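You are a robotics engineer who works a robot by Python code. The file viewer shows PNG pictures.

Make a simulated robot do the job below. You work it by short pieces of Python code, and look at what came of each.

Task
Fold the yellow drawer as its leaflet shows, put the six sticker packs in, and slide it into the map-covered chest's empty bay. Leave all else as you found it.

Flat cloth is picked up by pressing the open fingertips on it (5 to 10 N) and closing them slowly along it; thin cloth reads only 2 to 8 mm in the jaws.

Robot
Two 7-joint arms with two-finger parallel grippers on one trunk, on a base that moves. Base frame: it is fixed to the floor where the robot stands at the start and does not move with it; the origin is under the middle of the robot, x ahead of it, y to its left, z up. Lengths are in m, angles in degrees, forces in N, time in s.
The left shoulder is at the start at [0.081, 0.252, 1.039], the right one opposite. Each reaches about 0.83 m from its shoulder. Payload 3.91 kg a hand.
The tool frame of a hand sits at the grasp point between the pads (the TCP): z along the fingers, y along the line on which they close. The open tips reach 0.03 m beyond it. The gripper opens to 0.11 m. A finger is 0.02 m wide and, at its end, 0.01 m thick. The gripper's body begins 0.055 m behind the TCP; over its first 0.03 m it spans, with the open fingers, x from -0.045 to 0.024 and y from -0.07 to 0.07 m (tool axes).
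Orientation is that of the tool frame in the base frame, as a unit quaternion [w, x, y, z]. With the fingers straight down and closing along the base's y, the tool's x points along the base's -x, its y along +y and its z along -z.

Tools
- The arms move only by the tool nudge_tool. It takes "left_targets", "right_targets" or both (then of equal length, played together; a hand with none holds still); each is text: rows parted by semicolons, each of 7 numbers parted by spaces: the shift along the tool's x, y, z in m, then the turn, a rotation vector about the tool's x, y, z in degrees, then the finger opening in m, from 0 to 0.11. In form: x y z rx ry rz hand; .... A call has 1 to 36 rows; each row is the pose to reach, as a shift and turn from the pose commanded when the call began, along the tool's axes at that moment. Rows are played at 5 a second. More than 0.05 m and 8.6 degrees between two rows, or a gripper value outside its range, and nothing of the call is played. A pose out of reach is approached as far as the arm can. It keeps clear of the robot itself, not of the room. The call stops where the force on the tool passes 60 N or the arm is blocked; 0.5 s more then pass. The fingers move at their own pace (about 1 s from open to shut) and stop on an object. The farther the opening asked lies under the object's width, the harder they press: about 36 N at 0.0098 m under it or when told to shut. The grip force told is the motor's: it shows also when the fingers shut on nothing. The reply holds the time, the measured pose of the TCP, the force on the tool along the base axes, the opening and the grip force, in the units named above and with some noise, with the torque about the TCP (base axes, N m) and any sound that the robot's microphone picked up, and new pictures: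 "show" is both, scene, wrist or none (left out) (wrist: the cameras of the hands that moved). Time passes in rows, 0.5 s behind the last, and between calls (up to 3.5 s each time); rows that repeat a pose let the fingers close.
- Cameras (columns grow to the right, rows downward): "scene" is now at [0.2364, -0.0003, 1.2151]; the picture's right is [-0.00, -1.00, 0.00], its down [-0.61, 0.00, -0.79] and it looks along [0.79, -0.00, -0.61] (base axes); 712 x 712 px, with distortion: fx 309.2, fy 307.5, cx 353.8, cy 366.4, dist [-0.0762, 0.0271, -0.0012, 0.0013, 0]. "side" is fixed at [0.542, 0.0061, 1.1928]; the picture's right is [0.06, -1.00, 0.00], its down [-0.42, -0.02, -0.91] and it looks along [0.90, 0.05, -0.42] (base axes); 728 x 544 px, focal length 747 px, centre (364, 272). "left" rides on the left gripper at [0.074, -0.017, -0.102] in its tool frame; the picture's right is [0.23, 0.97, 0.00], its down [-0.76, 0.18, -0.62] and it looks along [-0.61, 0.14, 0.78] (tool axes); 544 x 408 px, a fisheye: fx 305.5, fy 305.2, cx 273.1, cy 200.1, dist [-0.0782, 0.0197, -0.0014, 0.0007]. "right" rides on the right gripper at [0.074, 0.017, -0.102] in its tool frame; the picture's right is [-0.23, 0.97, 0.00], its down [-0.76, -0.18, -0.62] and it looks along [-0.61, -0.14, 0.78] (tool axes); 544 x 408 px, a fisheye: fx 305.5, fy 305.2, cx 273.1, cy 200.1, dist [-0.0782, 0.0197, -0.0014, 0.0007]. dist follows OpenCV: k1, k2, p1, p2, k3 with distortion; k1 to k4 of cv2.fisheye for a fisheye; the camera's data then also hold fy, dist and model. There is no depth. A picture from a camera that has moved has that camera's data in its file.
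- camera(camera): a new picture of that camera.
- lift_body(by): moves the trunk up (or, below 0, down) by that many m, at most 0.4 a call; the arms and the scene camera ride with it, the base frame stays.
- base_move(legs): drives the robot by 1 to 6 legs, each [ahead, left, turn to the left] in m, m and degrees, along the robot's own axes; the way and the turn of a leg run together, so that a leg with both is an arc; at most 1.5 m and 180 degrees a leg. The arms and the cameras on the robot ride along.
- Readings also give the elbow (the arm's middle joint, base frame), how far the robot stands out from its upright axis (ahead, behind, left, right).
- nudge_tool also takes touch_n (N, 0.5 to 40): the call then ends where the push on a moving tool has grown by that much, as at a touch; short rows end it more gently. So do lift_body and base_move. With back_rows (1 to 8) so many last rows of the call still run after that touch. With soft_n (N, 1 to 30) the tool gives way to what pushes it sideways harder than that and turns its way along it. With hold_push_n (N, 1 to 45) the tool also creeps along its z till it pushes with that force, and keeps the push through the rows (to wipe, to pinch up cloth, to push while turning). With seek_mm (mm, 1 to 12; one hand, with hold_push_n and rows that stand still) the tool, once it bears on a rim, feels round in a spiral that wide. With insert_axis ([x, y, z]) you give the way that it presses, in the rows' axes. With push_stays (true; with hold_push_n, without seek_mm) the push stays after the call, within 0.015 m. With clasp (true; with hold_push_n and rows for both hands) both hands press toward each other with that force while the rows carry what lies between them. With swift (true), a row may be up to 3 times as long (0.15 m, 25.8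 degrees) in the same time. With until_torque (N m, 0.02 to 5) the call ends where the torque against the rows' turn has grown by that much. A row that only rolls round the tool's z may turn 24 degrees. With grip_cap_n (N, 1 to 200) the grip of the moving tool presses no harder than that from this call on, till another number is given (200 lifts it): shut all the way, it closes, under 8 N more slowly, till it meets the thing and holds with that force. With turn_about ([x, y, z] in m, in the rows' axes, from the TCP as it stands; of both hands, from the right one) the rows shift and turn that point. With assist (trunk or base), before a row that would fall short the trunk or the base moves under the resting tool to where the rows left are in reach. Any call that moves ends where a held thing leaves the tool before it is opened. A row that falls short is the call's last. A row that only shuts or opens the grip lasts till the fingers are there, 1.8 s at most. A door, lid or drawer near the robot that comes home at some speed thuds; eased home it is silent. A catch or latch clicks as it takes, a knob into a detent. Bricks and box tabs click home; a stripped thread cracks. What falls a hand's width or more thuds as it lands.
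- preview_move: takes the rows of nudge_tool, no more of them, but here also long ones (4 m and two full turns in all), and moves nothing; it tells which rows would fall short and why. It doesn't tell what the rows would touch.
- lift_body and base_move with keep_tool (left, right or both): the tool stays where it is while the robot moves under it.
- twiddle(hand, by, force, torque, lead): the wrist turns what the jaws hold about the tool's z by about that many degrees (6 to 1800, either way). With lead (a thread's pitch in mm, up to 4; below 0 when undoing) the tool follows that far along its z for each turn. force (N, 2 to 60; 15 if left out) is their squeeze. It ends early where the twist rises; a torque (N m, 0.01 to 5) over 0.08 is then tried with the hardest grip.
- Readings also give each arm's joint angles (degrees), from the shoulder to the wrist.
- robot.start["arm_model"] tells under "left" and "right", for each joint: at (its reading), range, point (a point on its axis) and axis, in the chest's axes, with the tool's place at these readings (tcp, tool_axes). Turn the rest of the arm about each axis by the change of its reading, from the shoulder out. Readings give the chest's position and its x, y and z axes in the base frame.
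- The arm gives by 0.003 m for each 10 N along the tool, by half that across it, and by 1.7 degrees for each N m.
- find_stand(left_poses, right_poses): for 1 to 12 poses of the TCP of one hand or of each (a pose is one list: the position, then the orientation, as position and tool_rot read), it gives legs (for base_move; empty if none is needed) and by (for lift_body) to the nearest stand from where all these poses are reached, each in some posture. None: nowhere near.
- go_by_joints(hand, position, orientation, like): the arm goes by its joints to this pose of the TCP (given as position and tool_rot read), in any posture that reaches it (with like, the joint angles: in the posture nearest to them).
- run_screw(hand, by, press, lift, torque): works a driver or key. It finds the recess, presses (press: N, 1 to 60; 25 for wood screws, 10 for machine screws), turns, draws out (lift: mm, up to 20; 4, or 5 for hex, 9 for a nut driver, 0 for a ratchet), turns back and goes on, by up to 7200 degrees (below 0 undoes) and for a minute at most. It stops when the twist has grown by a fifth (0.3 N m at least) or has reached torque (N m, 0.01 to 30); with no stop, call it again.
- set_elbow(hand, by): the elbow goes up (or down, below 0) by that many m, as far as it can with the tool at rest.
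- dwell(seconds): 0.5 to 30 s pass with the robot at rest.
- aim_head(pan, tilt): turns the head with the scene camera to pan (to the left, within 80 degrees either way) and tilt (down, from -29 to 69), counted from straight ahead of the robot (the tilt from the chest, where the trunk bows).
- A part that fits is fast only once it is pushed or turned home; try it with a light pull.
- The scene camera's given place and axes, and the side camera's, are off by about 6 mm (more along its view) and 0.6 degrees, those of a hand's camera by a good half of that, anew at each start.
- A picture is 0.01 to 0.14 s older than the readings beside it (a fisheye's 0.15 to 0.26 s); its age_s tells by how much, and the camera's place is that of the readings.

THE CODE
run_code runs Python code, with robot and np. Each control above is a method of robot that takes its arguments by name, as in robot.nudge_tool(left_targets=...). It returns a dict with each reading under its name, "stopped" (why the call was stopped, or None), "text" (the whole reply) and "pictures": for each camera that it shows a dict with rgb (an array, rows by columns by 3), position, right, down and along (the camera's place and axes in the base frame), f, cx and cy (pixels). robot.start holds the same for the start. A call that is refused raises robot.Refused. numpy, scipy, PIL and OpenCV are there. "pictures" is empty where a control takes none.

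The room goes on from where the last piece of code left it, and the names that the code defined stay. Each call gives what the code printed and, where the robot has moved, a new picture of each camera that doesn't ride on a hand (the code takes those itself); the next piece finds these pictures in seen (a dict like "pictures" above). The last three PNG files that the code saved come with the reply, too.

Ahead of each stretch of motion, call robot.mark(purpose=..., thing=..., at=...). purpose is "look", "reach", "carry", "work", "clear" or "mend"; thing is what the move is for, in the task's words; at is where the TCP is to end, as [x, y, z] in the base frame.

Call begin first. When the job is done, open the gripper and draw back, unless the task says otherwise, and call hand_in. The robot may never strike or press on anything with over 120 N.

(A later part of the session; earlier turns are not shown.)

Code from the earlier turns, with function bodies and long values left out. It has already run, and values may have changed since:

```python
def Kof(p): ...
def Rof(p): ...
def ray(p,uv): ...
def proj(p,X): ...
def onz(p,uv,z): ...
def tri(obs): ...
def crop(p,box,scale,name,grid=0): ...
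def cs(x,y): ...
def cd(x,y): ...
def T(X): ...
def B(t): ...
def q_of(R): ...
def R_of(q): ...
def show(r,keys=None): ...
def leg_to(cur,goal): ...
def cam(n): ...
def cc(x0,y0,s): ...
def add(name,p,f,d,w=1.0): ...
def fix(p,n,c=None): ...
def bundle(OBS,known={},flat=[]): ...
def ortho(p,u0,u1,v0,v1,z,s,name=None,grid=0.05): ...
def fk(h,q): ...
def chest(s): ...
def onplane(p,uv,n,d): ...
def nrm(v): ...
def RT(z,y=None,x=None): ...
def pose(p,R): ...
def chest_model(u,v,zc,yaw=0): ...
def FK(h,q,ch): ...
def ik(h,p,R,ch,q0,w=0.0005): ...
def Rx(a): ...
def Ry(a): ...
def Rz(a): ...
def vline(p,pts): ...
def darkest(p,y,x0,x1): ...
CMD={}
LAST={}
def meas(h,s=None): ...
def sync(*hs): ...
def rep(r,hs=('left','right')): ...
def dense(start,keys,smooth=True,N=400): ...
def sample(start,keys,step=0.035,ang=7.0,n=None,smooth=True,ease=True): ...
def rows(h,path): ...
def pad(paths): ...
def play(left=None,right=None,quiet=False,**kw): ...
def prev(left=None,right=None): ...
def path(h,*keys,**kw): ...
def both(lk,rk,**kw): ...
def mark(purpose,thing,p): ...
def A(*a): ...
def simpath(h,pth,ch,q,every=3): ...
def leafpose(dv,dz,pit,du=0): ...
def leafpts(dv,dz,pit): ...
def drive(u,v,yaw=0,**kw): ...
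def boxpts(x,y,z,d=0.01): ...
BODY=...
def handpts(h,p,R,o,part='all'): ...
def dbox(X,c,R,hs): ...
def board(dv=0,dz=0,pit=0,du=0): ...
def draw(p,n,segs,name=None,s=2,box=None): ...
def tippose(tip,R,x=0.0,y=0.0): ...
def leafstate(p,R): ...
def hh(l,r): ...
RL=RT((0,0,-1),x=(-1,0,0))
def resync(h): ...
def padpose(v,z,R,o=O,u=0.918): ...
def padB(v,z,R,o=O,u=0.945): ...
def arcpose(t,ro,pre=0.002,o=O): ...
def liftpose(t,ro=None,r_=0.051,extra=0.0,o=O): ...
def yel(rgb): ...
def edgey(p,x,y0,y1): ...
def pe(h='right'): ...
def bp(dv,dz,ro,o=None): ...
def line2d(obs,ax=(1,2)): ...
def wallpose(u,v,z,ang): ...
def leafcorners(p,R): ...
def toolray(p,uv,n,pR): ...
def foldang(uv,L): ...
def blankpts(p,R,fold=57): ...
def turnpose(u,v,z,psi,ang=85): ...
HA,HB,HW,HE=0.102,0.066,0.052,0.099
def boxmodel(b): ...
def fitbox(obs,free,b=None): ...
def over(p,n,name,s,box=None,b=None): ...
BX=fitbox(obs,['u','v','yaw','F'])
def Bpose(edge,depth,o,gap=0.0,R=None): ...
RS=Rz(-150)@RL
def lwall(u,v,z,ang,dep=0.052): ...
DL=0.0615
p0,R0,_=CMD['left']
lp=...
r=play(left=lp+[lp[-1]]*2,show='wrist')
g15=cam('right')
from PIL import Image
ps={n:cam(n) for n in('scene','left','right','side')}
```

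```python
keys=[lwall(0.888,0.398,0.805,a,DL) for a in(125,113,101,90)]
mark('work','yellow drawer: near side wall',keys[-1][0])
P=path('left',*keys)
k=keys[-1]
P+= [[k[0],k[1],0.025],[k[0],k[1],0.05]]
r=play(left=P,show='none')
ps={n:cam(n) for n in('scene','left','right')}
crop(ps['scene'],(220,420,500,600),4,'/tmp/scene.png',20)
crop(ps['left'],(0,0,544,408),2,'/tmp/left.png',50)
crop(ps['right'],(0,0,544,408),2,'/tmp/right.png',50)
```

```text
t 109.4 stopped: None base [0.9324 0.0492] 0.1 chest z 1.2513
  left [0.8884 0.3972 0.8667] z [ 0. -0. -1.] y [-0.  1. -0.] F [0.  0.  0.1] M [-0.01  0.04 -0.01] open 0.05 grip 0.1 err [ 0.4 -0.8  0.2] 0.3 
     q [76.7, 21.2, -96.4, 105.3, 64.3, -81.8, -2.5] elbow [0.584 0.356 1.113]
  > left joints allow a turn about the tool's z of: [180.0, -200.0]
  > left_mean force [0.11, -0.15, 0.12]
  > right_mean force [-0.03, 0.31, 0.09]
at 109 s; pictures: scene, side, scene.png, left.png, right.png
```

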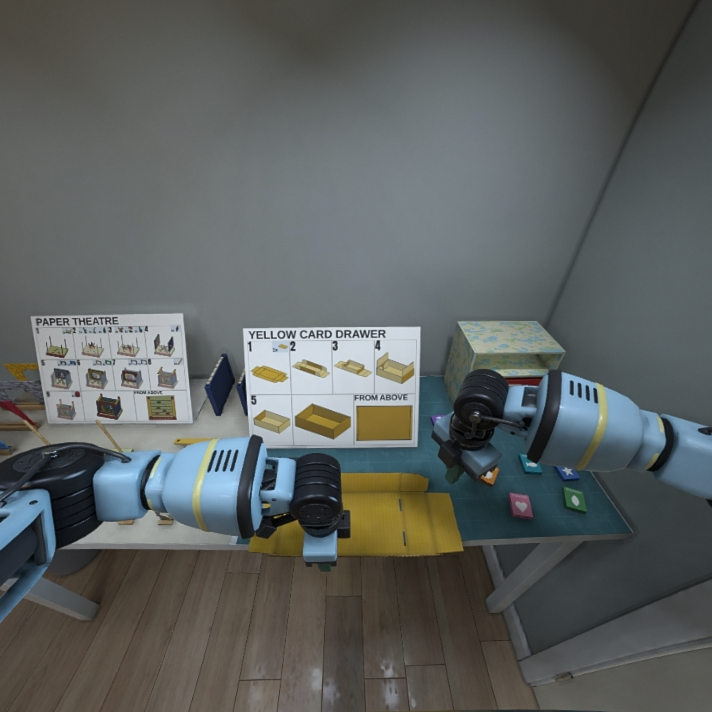

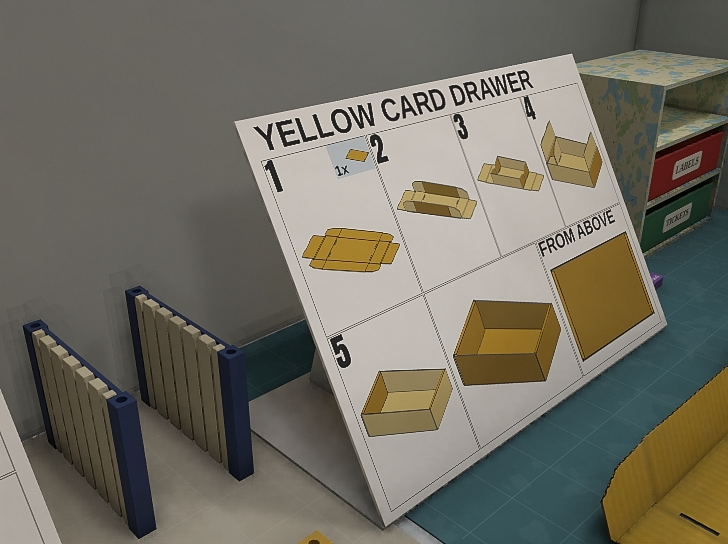

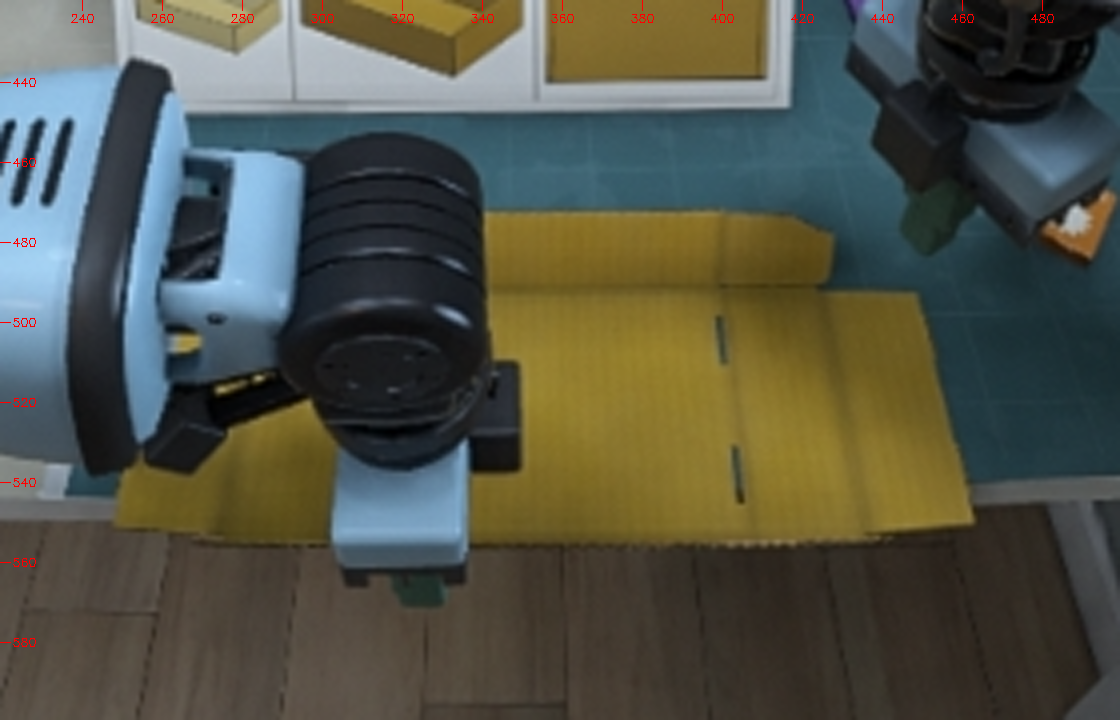

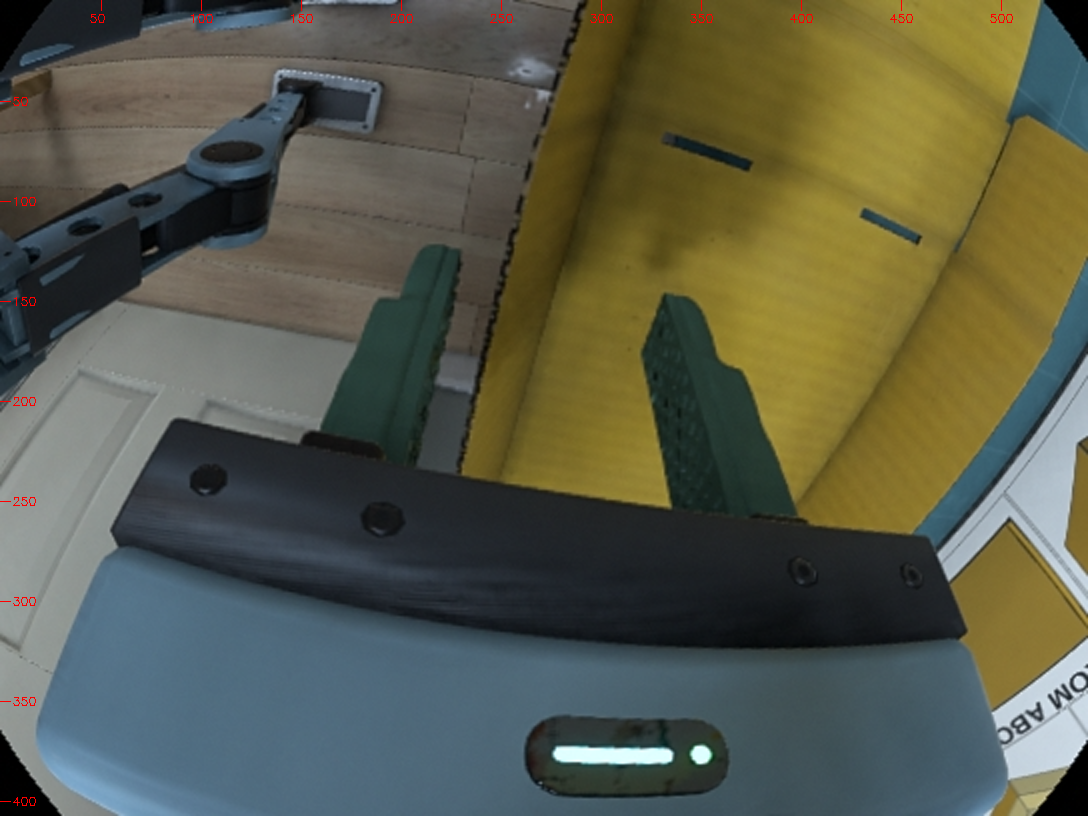

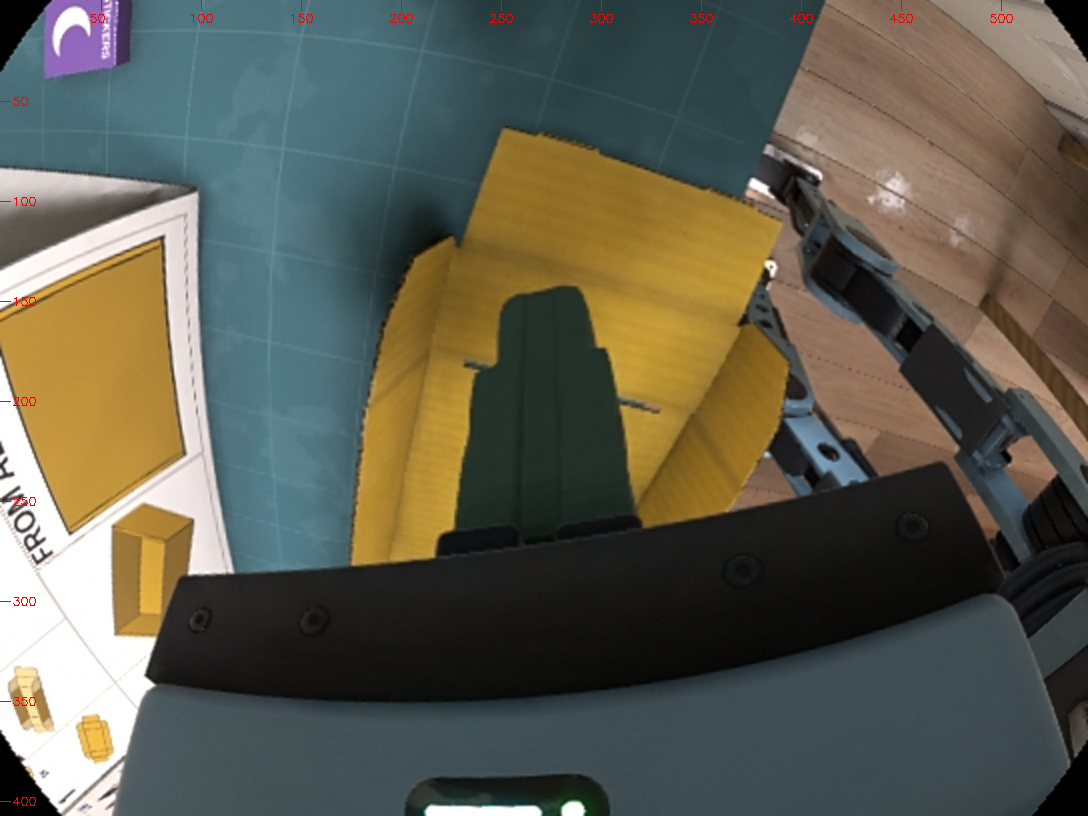

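```python
L,Rr,S=ps['left'],ps['right'],ps['scene']
h=lambda x,y:((x+.5)/2-.5,(y+.5)/2-.5)
s4=lambda x,y:(220+(x+.5)/4-.5,420+(y+.5)/4-.5)
obs=[(L,'left','slotLn',0,h(751,166)),(L,'left','slotLn',1,h(663,137)),(L,'left','slotLf',0,h(862,212)),(L,'left','slotLf',1,h(920,240)),
 (L,'left','N',(1,2),h(512,250)),(L,'left','N',(1,2),h(478,400)),(L,'left','N',(1,2),h(462,465)),
 (L,'left','F',(1,2),h(990,450)),(L,'left','F',(1,2),h(940,510)),
 (Rr,'right','iR',1,h(783,223)),(Rr,'right','iR',2,h(503,129)),(Rr,'right','slotRn',1,h(659,410)),(Rr,'right','slotRf',1,h(464,363)),
 (Rr,'right','N',(1,2),h(745,485)),(Rr,'right','F',(1,2),h(358,460)),(Rr,'right','F',(1,2),h(352,550)),
 (S,'scene','iR',1,s4(974,523)),(S,'scene','iR',2,s4(917,293)),(S,'scene','iL',1,s4(114,526)),(S,'scene','N',(1,2),s4(600,545)),(S,'scene','F',(1,2),s4(600,211))]
BX.update(u=0.942,v=0.464,yaw=0,N=78)
BX=fitbox(obs,['u','v','yaw','N','F'])
over(L,'left','/tmp/left.png',2); over(Rr,'right','/tmp/right.png',2); over(S,'scene','/tmp/scene.png',4,(220,420,500,600));
```

```text
{'u': 0.9407, 'v': 0.4653, 'yaw': -0.3154, 'N': 70.7297, 'F': 67.158} res [ 0.  -1.2  0.9 -1.2  1.8 -0.8  1.4 -1.  -0.  -0.4  0.6 -0.7  0.5  3.8 -2.3 -2.1 -4.3  1.6 -0.8  2.  -1.  -1.9 -0.4  0.3 -0.5  0.2 -1.7 -1.7 -3.3  2.   1.4
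  0.8]
at 109 s; pictures: left.png, right.png, scene.png
```

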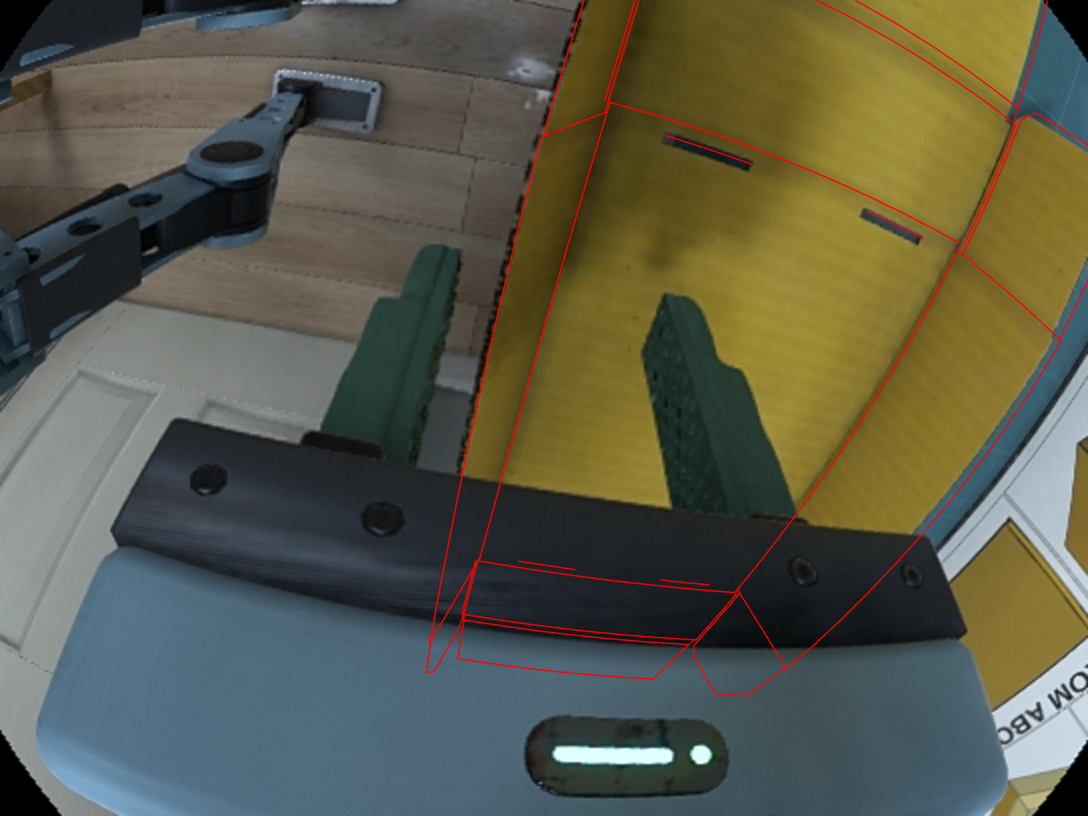

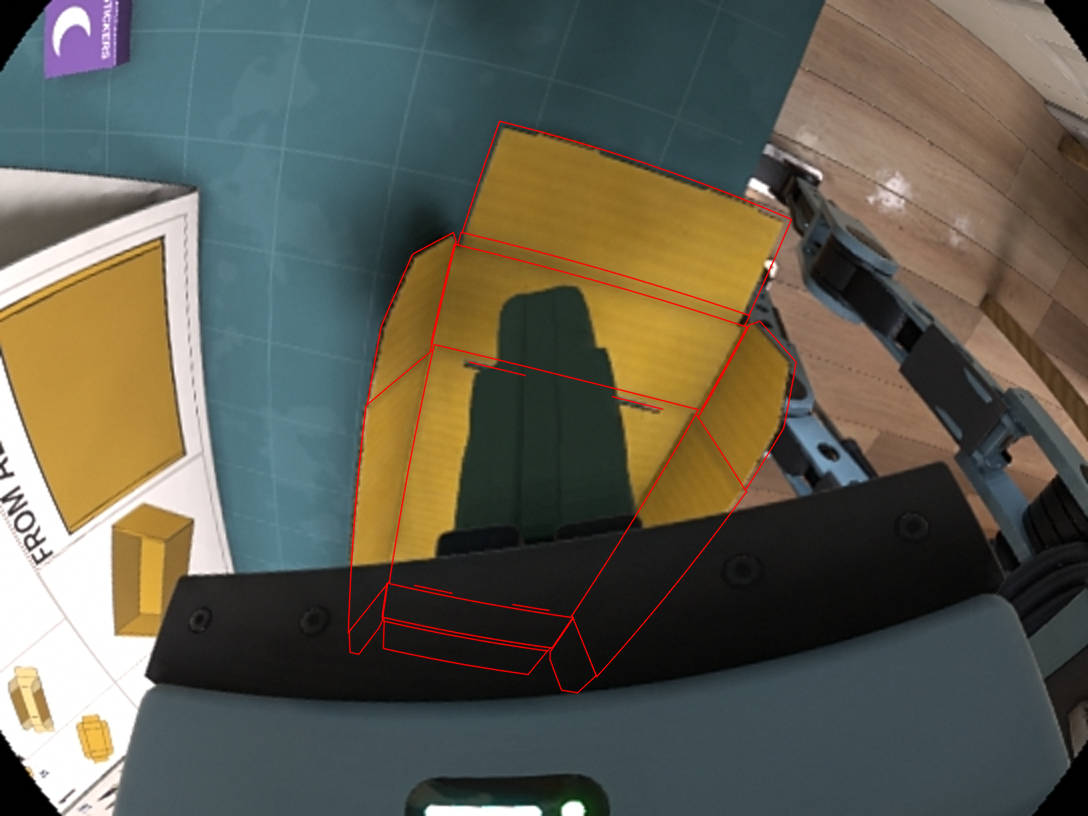

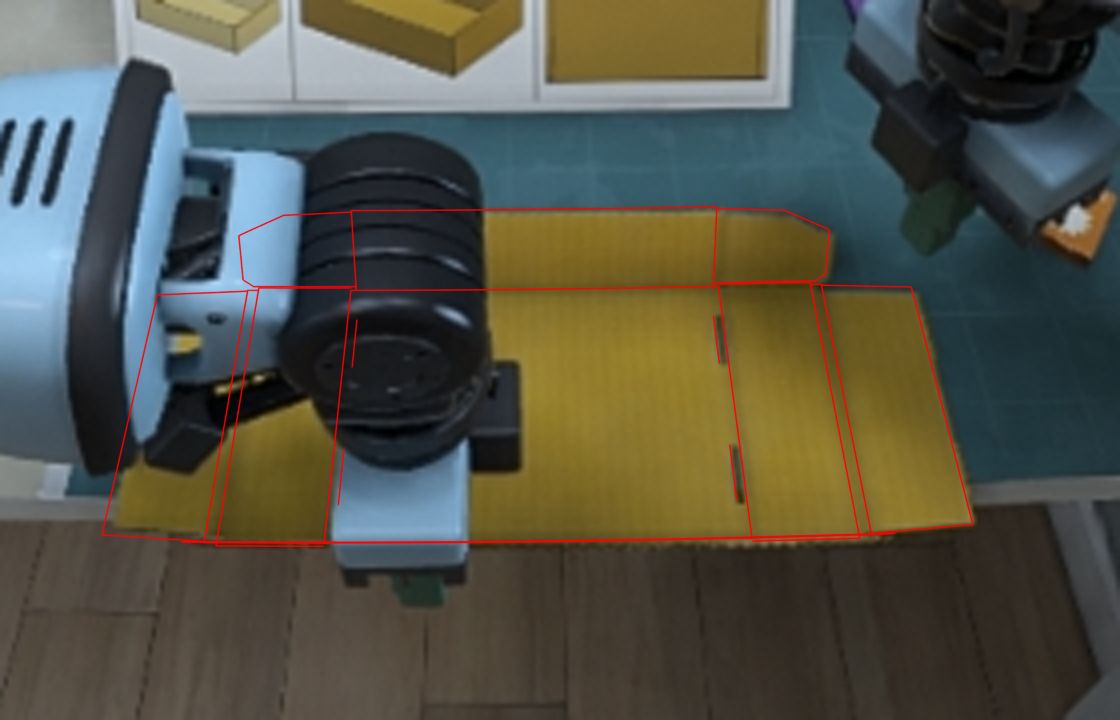

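```python
def earkeys(side,end,R,a0=-30,a1=135,r=0.047,zt=0.8165,da=15,b=None):
    b=b or BX; sa=1 if end=='R' else -1; sb=-1 if side=='N' else 1; M=Rz(b['yaw']); o=A(b['u'],b['v'],0)+M@A(sa*HE,sb*HB,0)
    out=[]
    for a in np.linspace(a0,a1,int(np.ceil(abs(a1-a0)/da))+1):
        t=np.radians(a); p=o+M@A(sa*r*np.cos(t),-sb*r*np.sin(t),0); p[2]=zt
        out.append([tippose(p,R),R,0.0])
    return out
LP=[A(0.885,0.399,0.852),RL,0.0]
for nm,R in(('RS',RS),('-165',Rz(-165)@RL),('-180',Rz(-180)@RL)):
    kf=earkeys('F','R',R,a0=-15); kn=earkeys('N','R',R)
    print(nm,[round(hh(LP,k),3) for k in kf[-4:]],[round(hh(LP,k),3) for k in kn[-4:]])
    q=simpath('right',kf[::4]+kn[::4]+kn[-1:],chest(LAST['r']),np.array(LAST['r']['right_joint angles']),1)
print(BODY.min(0),BODY.max(0))
```

```text
RS [0.047, 0.037, 0.03, 0.026] [0.028, 0.017, 0.008, 0.003]
0 [1.086 0.543 0.846] [  76.   27.  -88.   79. -110.   77.  114.] el [1.31 0.35 1.12] wr [1.09 0.54 1.04] 0 0
1 [1.073 0.497 0.846] [  74.   30.  -89.   90. -113.   78.  123.] el [1.32 0.34 1.11] wr [1.07 0.5  1.04] 0 0
2 [1.028 0.485 0.846] [  74.   25.  -90.   90. -115.   79.  128.] el [1.29 0.35 1.11] wr [1.03 0.49 1.04] 0 0
3 [1.08  0.375 0.846] [  69.   40.  -93.  116. -123.   81.  140.] el [1.37 0.3  1.1 ] wr [1.08 0.38 1.04] 0 0
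4 [1.08  0.422 0.846] [  71.   37.  -91.  107. -119.   79.  133.] el [1.36 0.31 1.11] wr [1.08 0.42 1.04] 0 0
5 [1.04  0.446 0.846] [  72.   29.  -91.  100. -117.   80.  133.] el [1.32 0.33 1.1 ] wr [1.04 0.45 1.04] 0 0
6 [1.006 0.432 0.846] [  72.   25.  -91.  100. -118.   82.  137.] el [1.3  0.34 1.09] wr [1.01 0.43 1.04] 0 0
-165 [0.049, 0.039, 0.029, 0.022] [0.04, 0.028, 0.016, 0.007]
0 [1.086 0.543 0.846] [  75.   27.  -87.   79. -111.   77.  129.] el [1.31 0.34 1.11] wr [1.09 0.54 1.04] 0 0
1 [1.073 0.497 0.846] [  73.   30.  -88.   90. -114.   79.  137.] el [1.32 0.33 1.11] wr [1.07 0.5  1.04] 0 0
2 [1.028 0.485 0.846] [  73.   25.  -88.   90. -115.   80.  142.] el [1.29 0.34 1.1 ] wr [1.03 0.49 1.04] 0 0
3 [1.08  0.375 0.846] [  68.   40.  -92.  116. -123.   82.  155.] el [1.37 0.3  1.1 ] wr [1.08 0.38 1.04] 0 0
4 [1.08  0.422 0.846] [  70.   37.  -90.  107. -119.   80.  148.] el [1.36 0.31 1.1 ] wr [1.08 0.42 1.04] 0 0
5 [1.04  0.446 0.846] [  71.   29.  -89.  100. -118.   81.  148.] el [1.32 0.33 1.1 ] wr [1.04 0.45 1.04] 0 0
6 [1.006 0.432 0.846] [  71.   25.  -90.  100. -119.   83.  152.] el [1.3  0.34 1.09] wr [1.01 0.43 1.04] 0 0
-180 [0.046, 0.034, 0.022, 0.015] [0.046, 0.034, 0.022, 0.013]
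0 [1.086 0.543 0.846] [  74.   27.  -85.   79. -112.   78.  143.] el [1.31 0.34 1.11] wr [1.09 0.54 1.04] 0 0
1 [1.073 0.497 0.846] [  72.   30.  -86.   90. -115.   80.  152.] el [1.32 0.33 1.1 ] wr [1.07 0.5  1.04] 0 0
2 [1.028 0.485 0.846] [  72.   25.  -87.   90. -116.   81.  157.] el [1.29 0.34 1.1 ] wr [1.03 0.49 1.04] 0 0
3 [1.08  0.375 0.846] [  67.   40.  -90.  116. -124.   83.  169.] el [1.37 0.29 1.09] wr [1.08 0.38 1.04] 0 0
4 [1.08  0.422 0.846] [  69.   37.  -88.  107. -120.   81.  162.] el [1.36 0.31 1.1 ] wr [1.08 0.42 1.04] 0 0
5 [1.04  0.446 0.846] [  70.   29.  -88.  100. -119.   82.  162.] el [1.32 0.33 1.09] wr [1.04 0.45 1.04] 0 0
6 [1.006 0.432 0.846] [  70.   25.  -88.  100. -120.   84.  166.] el [1.29 0.33 1.08] wr [1.01 0.43 1.04] 0 0
[-0.055 -0.07  -0.24 ] [ 0.055  0.07  -0.055]
at 109 s; pictures: none, as the robot has not moved
```

```python
kf=earkeys('F','R',RS,a0=-15,a1=135)
mark('reach','yellow drawer: far right ear',(1.088,0.58,0.8465))
lk=[[A(0.868,0.398,0.854),RL,0.044],[A(0.865,0.398,0.852),RL,0.0]]
rk=[[A(1.097,0.572,0.905),RS,0.0],[A(1.088,0.58,0.8465),RS,0.0]]
d=both(lk,rk); 
r=play(**d,show='none')
mark('work','yellow drawer: far right ear',kf[-1][0])
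r=play(right=path('right',*kf,step=0.012),show='none')
ps={n:cam(n) for n in('scene','left','right')}
crop(ps['scene'],(220,420,500,600),4,'/tmp/scene.png',20)
crop(ps['left'],(0,0,544,408),2,'/tmp/left.png',50)
crop(ps['right'],(0,0,544,408),2,'/tmp/right.png',50);
```

```text
t 111.1 stopped: None base [0.9324 0.0492] 0.1 chest z 1.2515
  left [0.8651 0.3969 0.8522] z [ 0.  0. -1.] y [-0.  1.  0.] F [1.3 0.  1.2] M [ 0.06  0.02 -0.05] open 0.0016 grip 24.0 err [ 0.1 -1.1  0.2] 0.3 
     q [76.1, 24.6, -98.2, 106.3, 62.9, -79.3, -3.8] elbow [0.565 0.351 1.109]
  right [1.0889 0.5793 0.8469] z [-0.    0.01 -1.  ] y [ 0.49 -0.87 -0.01] F [0.8 0.  0. ] M [ 0.02 -0.01  0.  ] open 0.0001 grip 27.9 err [ 0.9 -0.7  0.4] 0.7 
     q [76.5, 23.0, -86.4, 68.4, -108.7, 76.0, 107.4] elbow [1.282 0.354 1.12 ]
  > left joints allow a turn about the tool's z of: [180.0, -210.0]
  > right joints allow a turn about the tool's z of: [70.0, -280.0]
t 114.4 stopped: None base [0.9324 0.0492] 0.1 chest z 1.2514
  right [1.0054 0.4986 0.8471] z [-0.  0. -1.] y [ 0.5  -0.87 -0.  ] F [ 0.2 -0.5  0.3] M [-0.02 -0.01  0.02] open 0.0001 grip 27.8 err [-1.2  0.9  0.6] 0.3 
     q [74.3, 20.3, -89.2, 84.8, -114.2, 79.6, 126.7] elbow [1.272 0.357 1.104]
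  > right joints allow a turn about the tool's z of: [70.0, -300.0]
at 114 s; pictures: scene, side, scene.png, left.png, right.png
```

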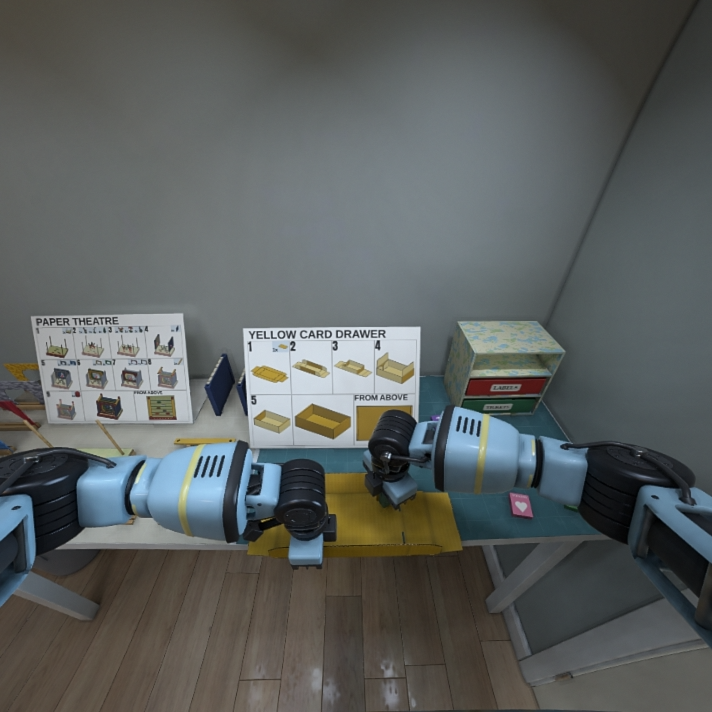

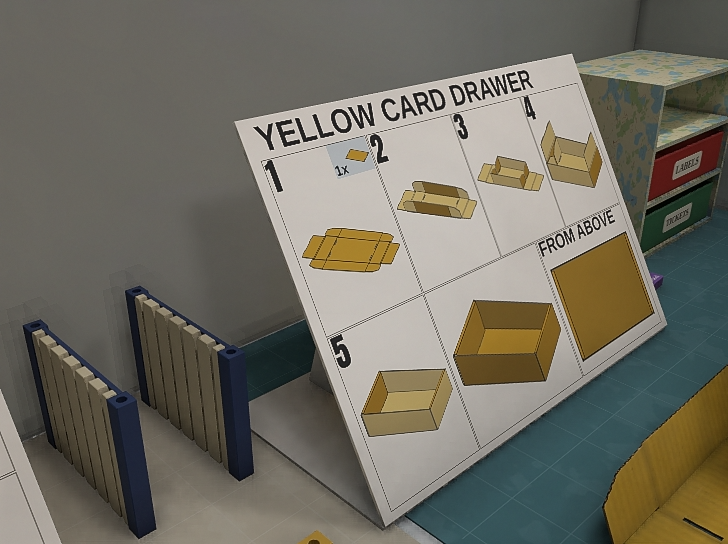

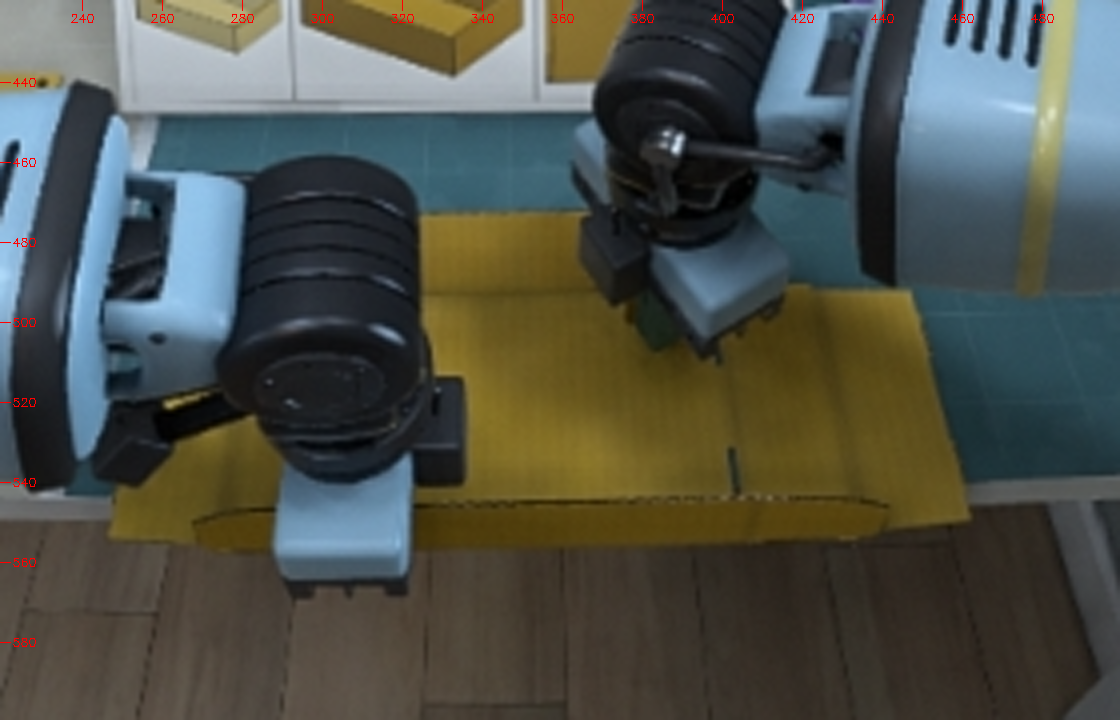

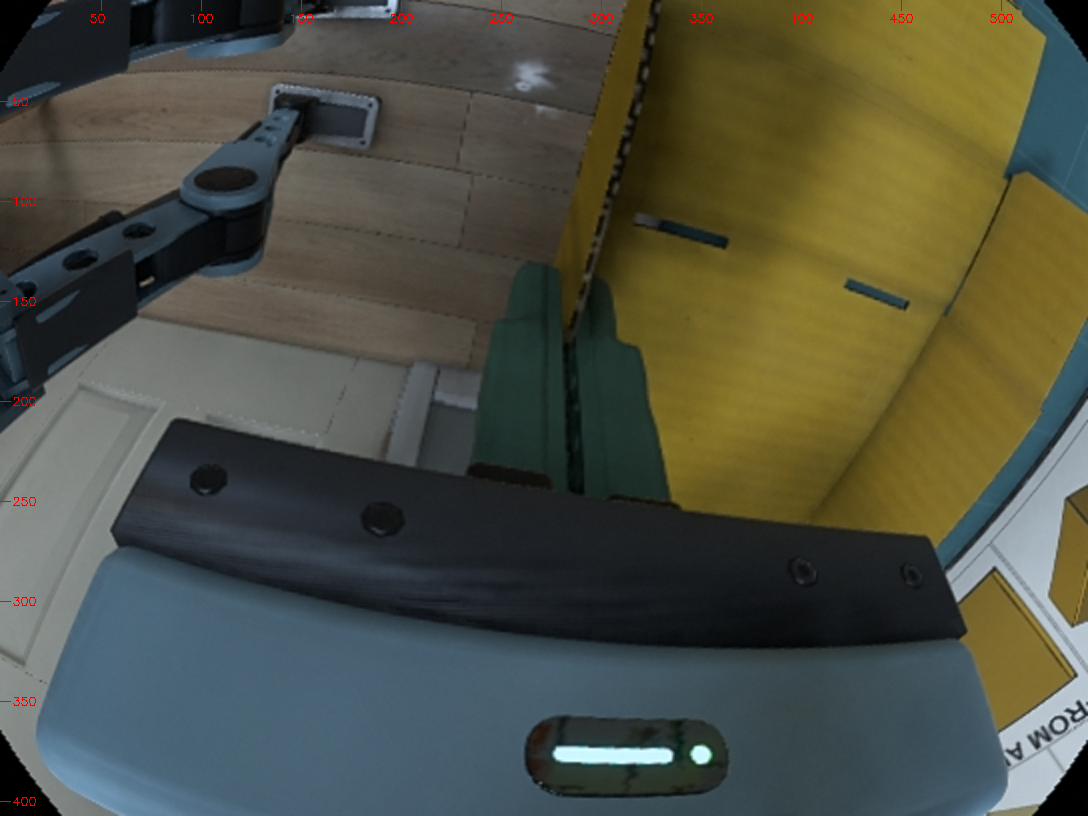

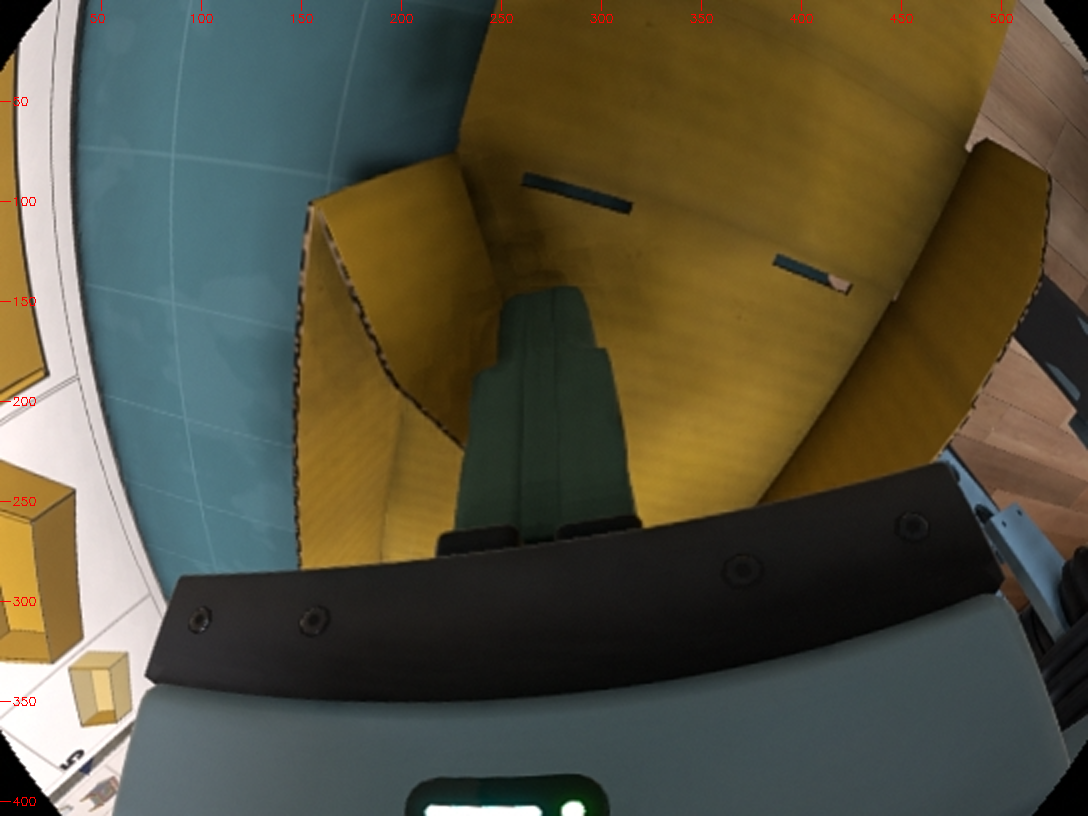

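```python
mark('reach','yellow drawer: near right ear',(1.086,0.372,0.8465))
rk=[[A(1.018,0.462,0.862),RS,0.0],[A(1.045,0.425,0.897),RS,0.0],[A(1.078,0.378,0.895),RS,0.0],[A(1.085,0.372,0.8465),RS,0.0]]
r=play(right=path('right',*rk,step=0.025),show='none')
def look(sbox=(220,420,500,600),names=('scene','left','right')):
    global ps,L,Rr,S
    ps={n:cam(n) for n in('scene','left','right')}; L,Rr,S=ps['left'],ps['right'],ps['scene']
    if 'scene' in names: crop(ps['scene'],sbox,4,'/tmp/scene.png',20)
    if 'left' in names: crop(ps['left'],(0,0,544,408),2,'/tmp/left.png',50)
    if 'right' in names: crop(ps['right'],(0,0,544,408),2,'/tmp/right.png',50)
look(names=('scene','right'))
```

```text
t 116.8 stopped: None base [0.9324 0.0492] 0.1 chest z 1.2513
  right [1.0844 0.3732 0.8441] z [-0.  0. -1.] y [ 0.5  -0.87 -0.  ] F [-0.1  0.9 -0.9] M [-0.01  0.01  0.  ] open 0.0001 grip 28.0 err [-0.6  1.2 -2.4] 0.3 
     q [69.8, 40.4, -94.4, 116.9, -122.7, 79.6, 140.7] elbow [1.376 0.297 1.105]
  > right joints allow a turn about the tool's z of: [70.0, -330.0]
at 117 s; pictures: scene, side, scene.png, right.png
```

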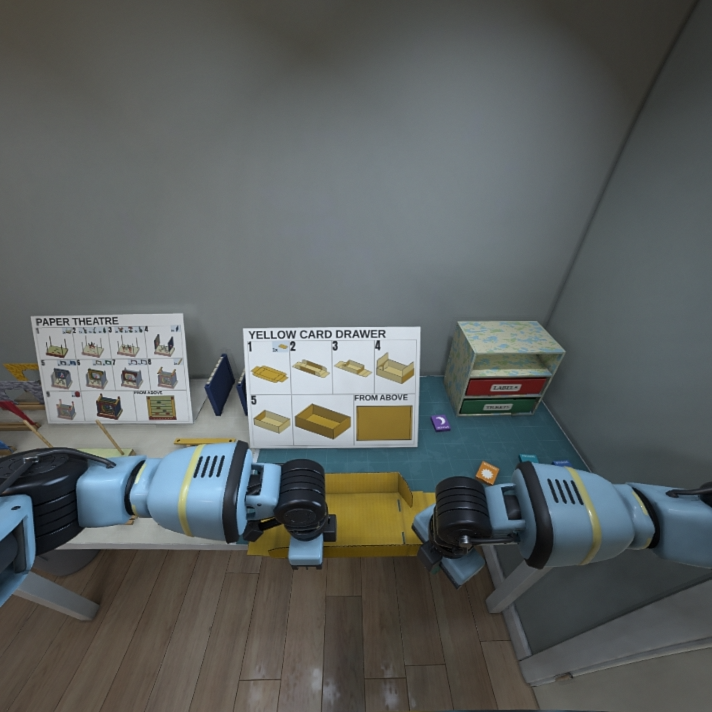

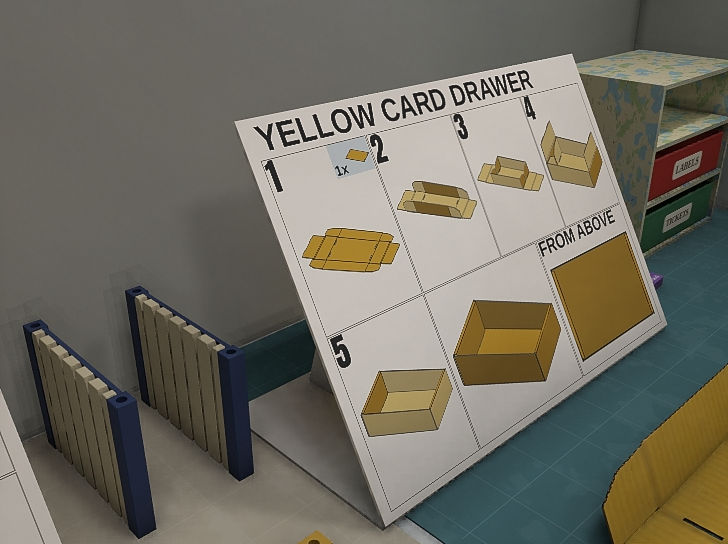

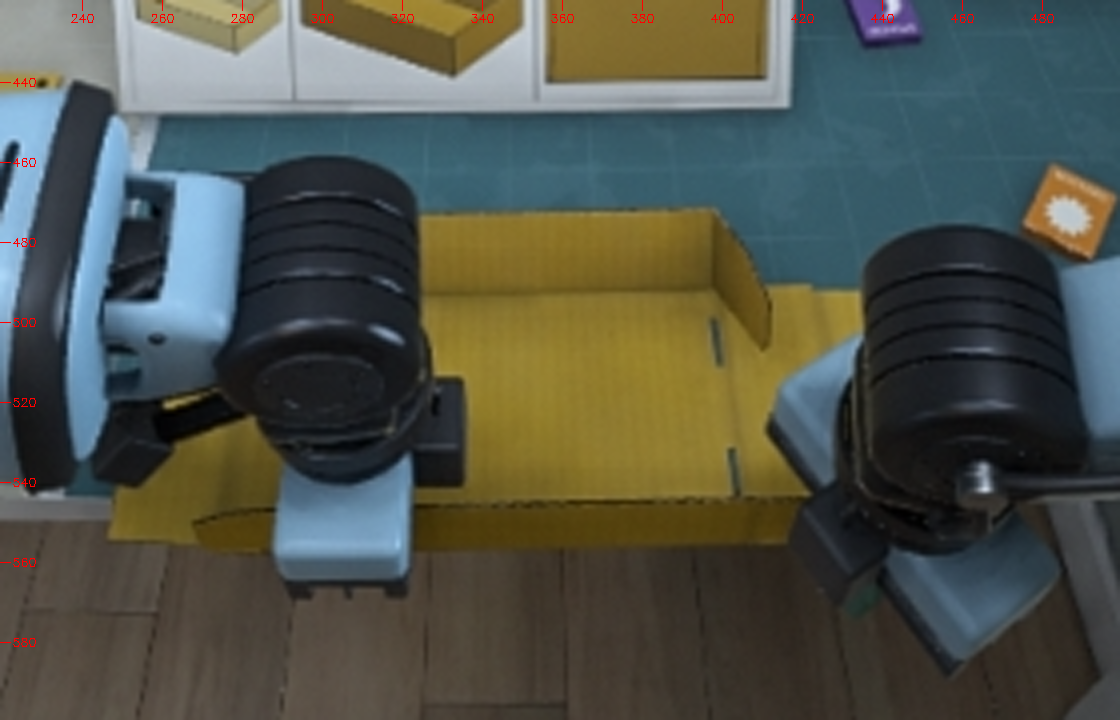

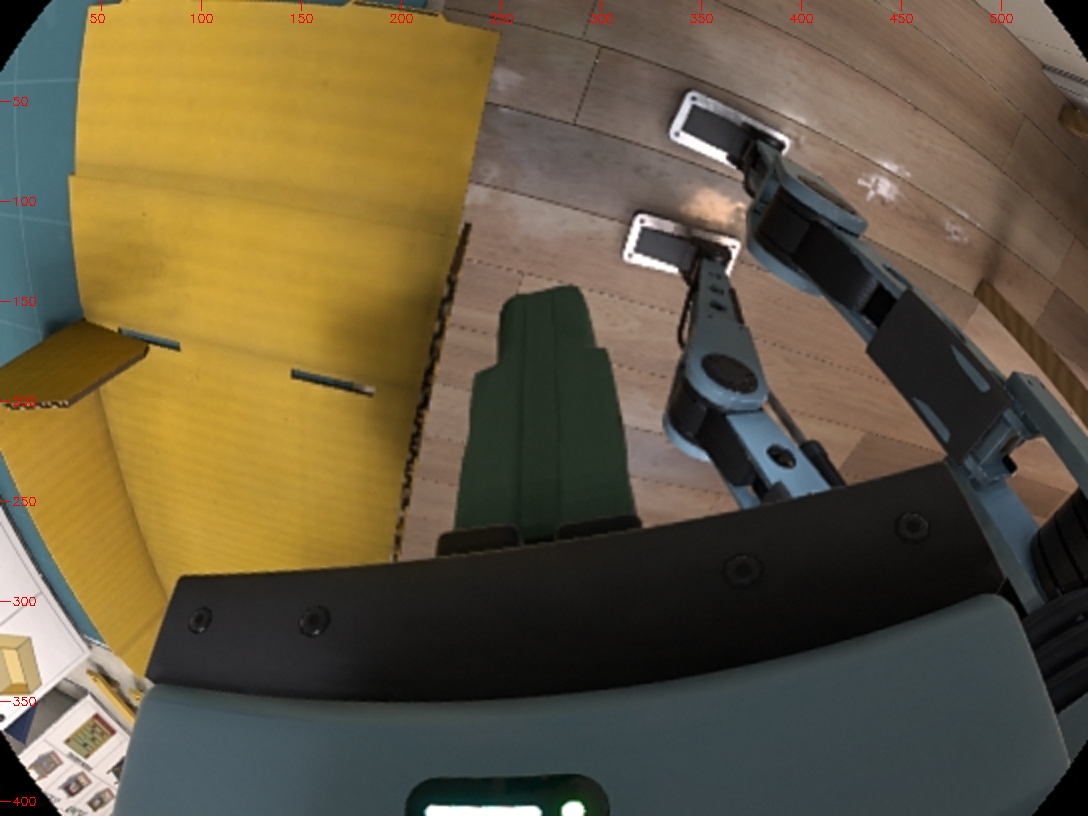

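```python
obs=[(Rr,'right','slotRn',0,h(292,374)),(Rr,'right','slotRn',1,h(374,392)),(Rr,'right','slotRf',0,h(180,346)),(Rr,'right','slotRf',1,h(119,331)),
 (Rr,'right','iR',1,h(498,32)),(Rr,'right','eFR',2,h(68,405)),(Rr,'right','eFR',3,h(148,349)),(Rr,'right','F',(1,2),h(50,560)),(Rr,'right','N',(1,2),h(405,500)),
 (S,'scene','F',2,s4(712,210)),(S,'scene','eFR',3,s4(767,350)),(S,'scene','slotRn',1,s4(736,495)),(S,'scene','slotRf',1,s4(713,317)),(S,'scene','N',(1,2),s4(600,500)),(S,'scene','iL',1,s4(109,537))]
BX.update(N=90,eFR=70)
BX=fitbox(obs,['u','v','yaw','N','F','eFR'])
over(Rr,'right','/tmp/right.png',2); over(S,'scene','/tmp/scene.png',4,(220,420,500,600));
```

```text
{'u': 0.938, 'v': 0.4624, 'yaw': 0.4802, 'N': 88.8681, 'F': 68.4702, 'eFR': 71.9103} res [-2.   0.7 -2.4  1.2 -2.7  1.  -1.9  1.1  4.6 -2.8  0.5 -0.5 -0.8  0.3  0.6  0.3 -0.6 -0.1 -1.2  0.7 -1.   1.9 -1.6  0.2 -1.1 -3.7  2.4]
at 117 s; pictures: right.png, scene.png
```

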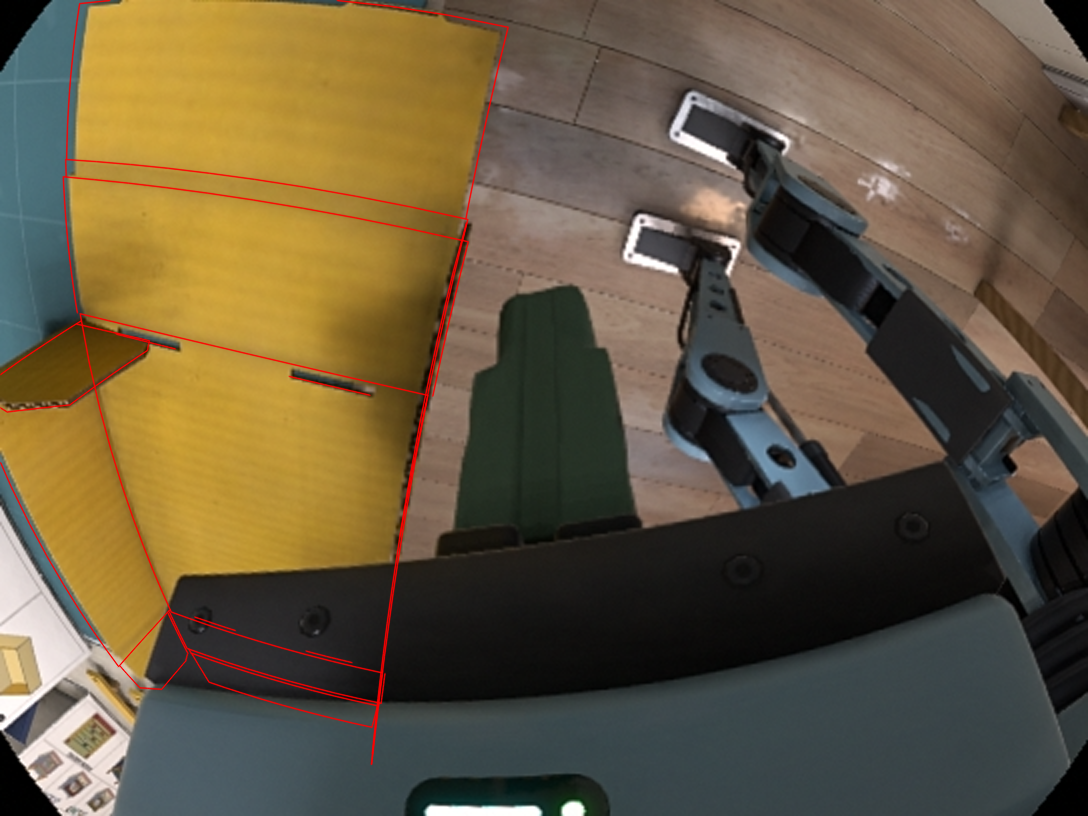

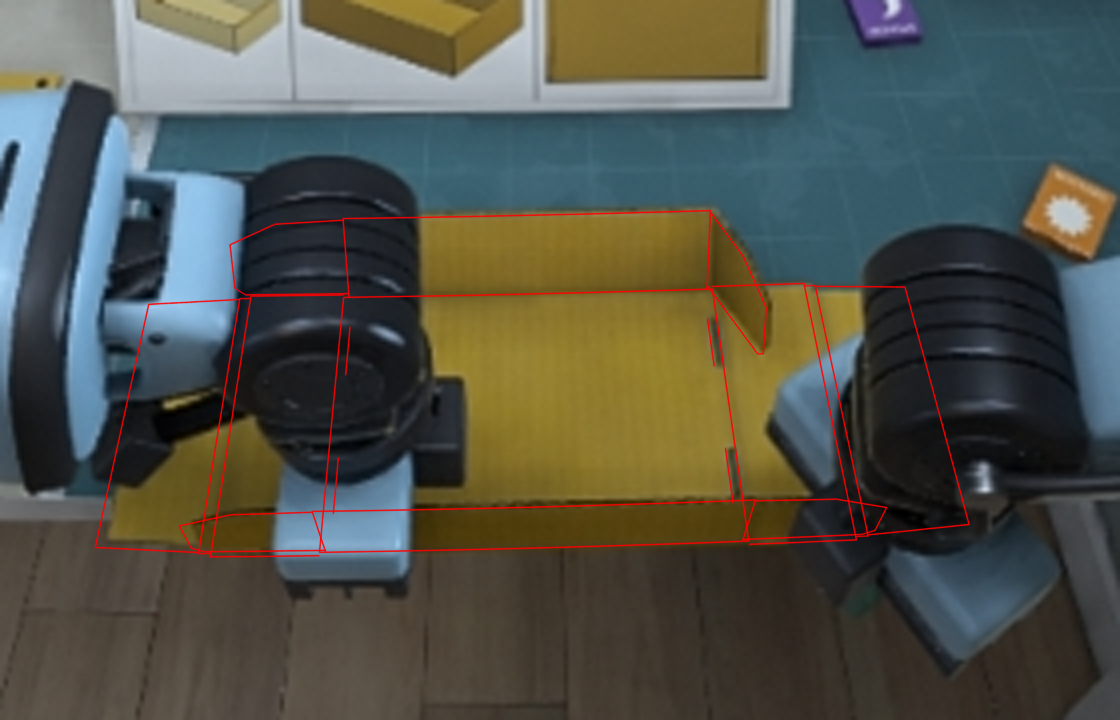

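```python
def boxedges(x,y,z):
    c=[[a,b,d] for a in x for b in y for d in z]; c=np.array(c); return [c[[i,j]] for i in range(8) for j in range(i+1,8) if (c[i]!=c[j]).sum()==1]
def circ(r,z,n=24): t=np.linspace(0,2*np.pi,n+1); return np.stack([r*np.cos(t),r*np.sin(t),np.full_like(t,z)],1)
def handsegs(hn):
    p,R=meas(hn); s=-1 if hn=='left' else 1
    sg=boxedges((-.025,.025),(-.07,.07),(-.055,-.1))+boxedges((-.046,-.025),(-.022,.022),(-.062,-.11))+boxedges((.056,.094),(s*.017-.018,s*.017+.018),(-.13,-.095))+[circ(.04,-.11),circ(.04,-.14),circ(.045,-.19),circ(.03,-.235)]
    return [p+x@R.T for x in sg]
draw(S,'scene',handsegs('left')+handsegs('right'),'/tmp/scene.png',5,(230,440,510,600));
crop(S,(230,440,510,600),5,'/tmp/scene2.png');
```

```text
at 117 s; pictures: scene.png, scene2.png
```

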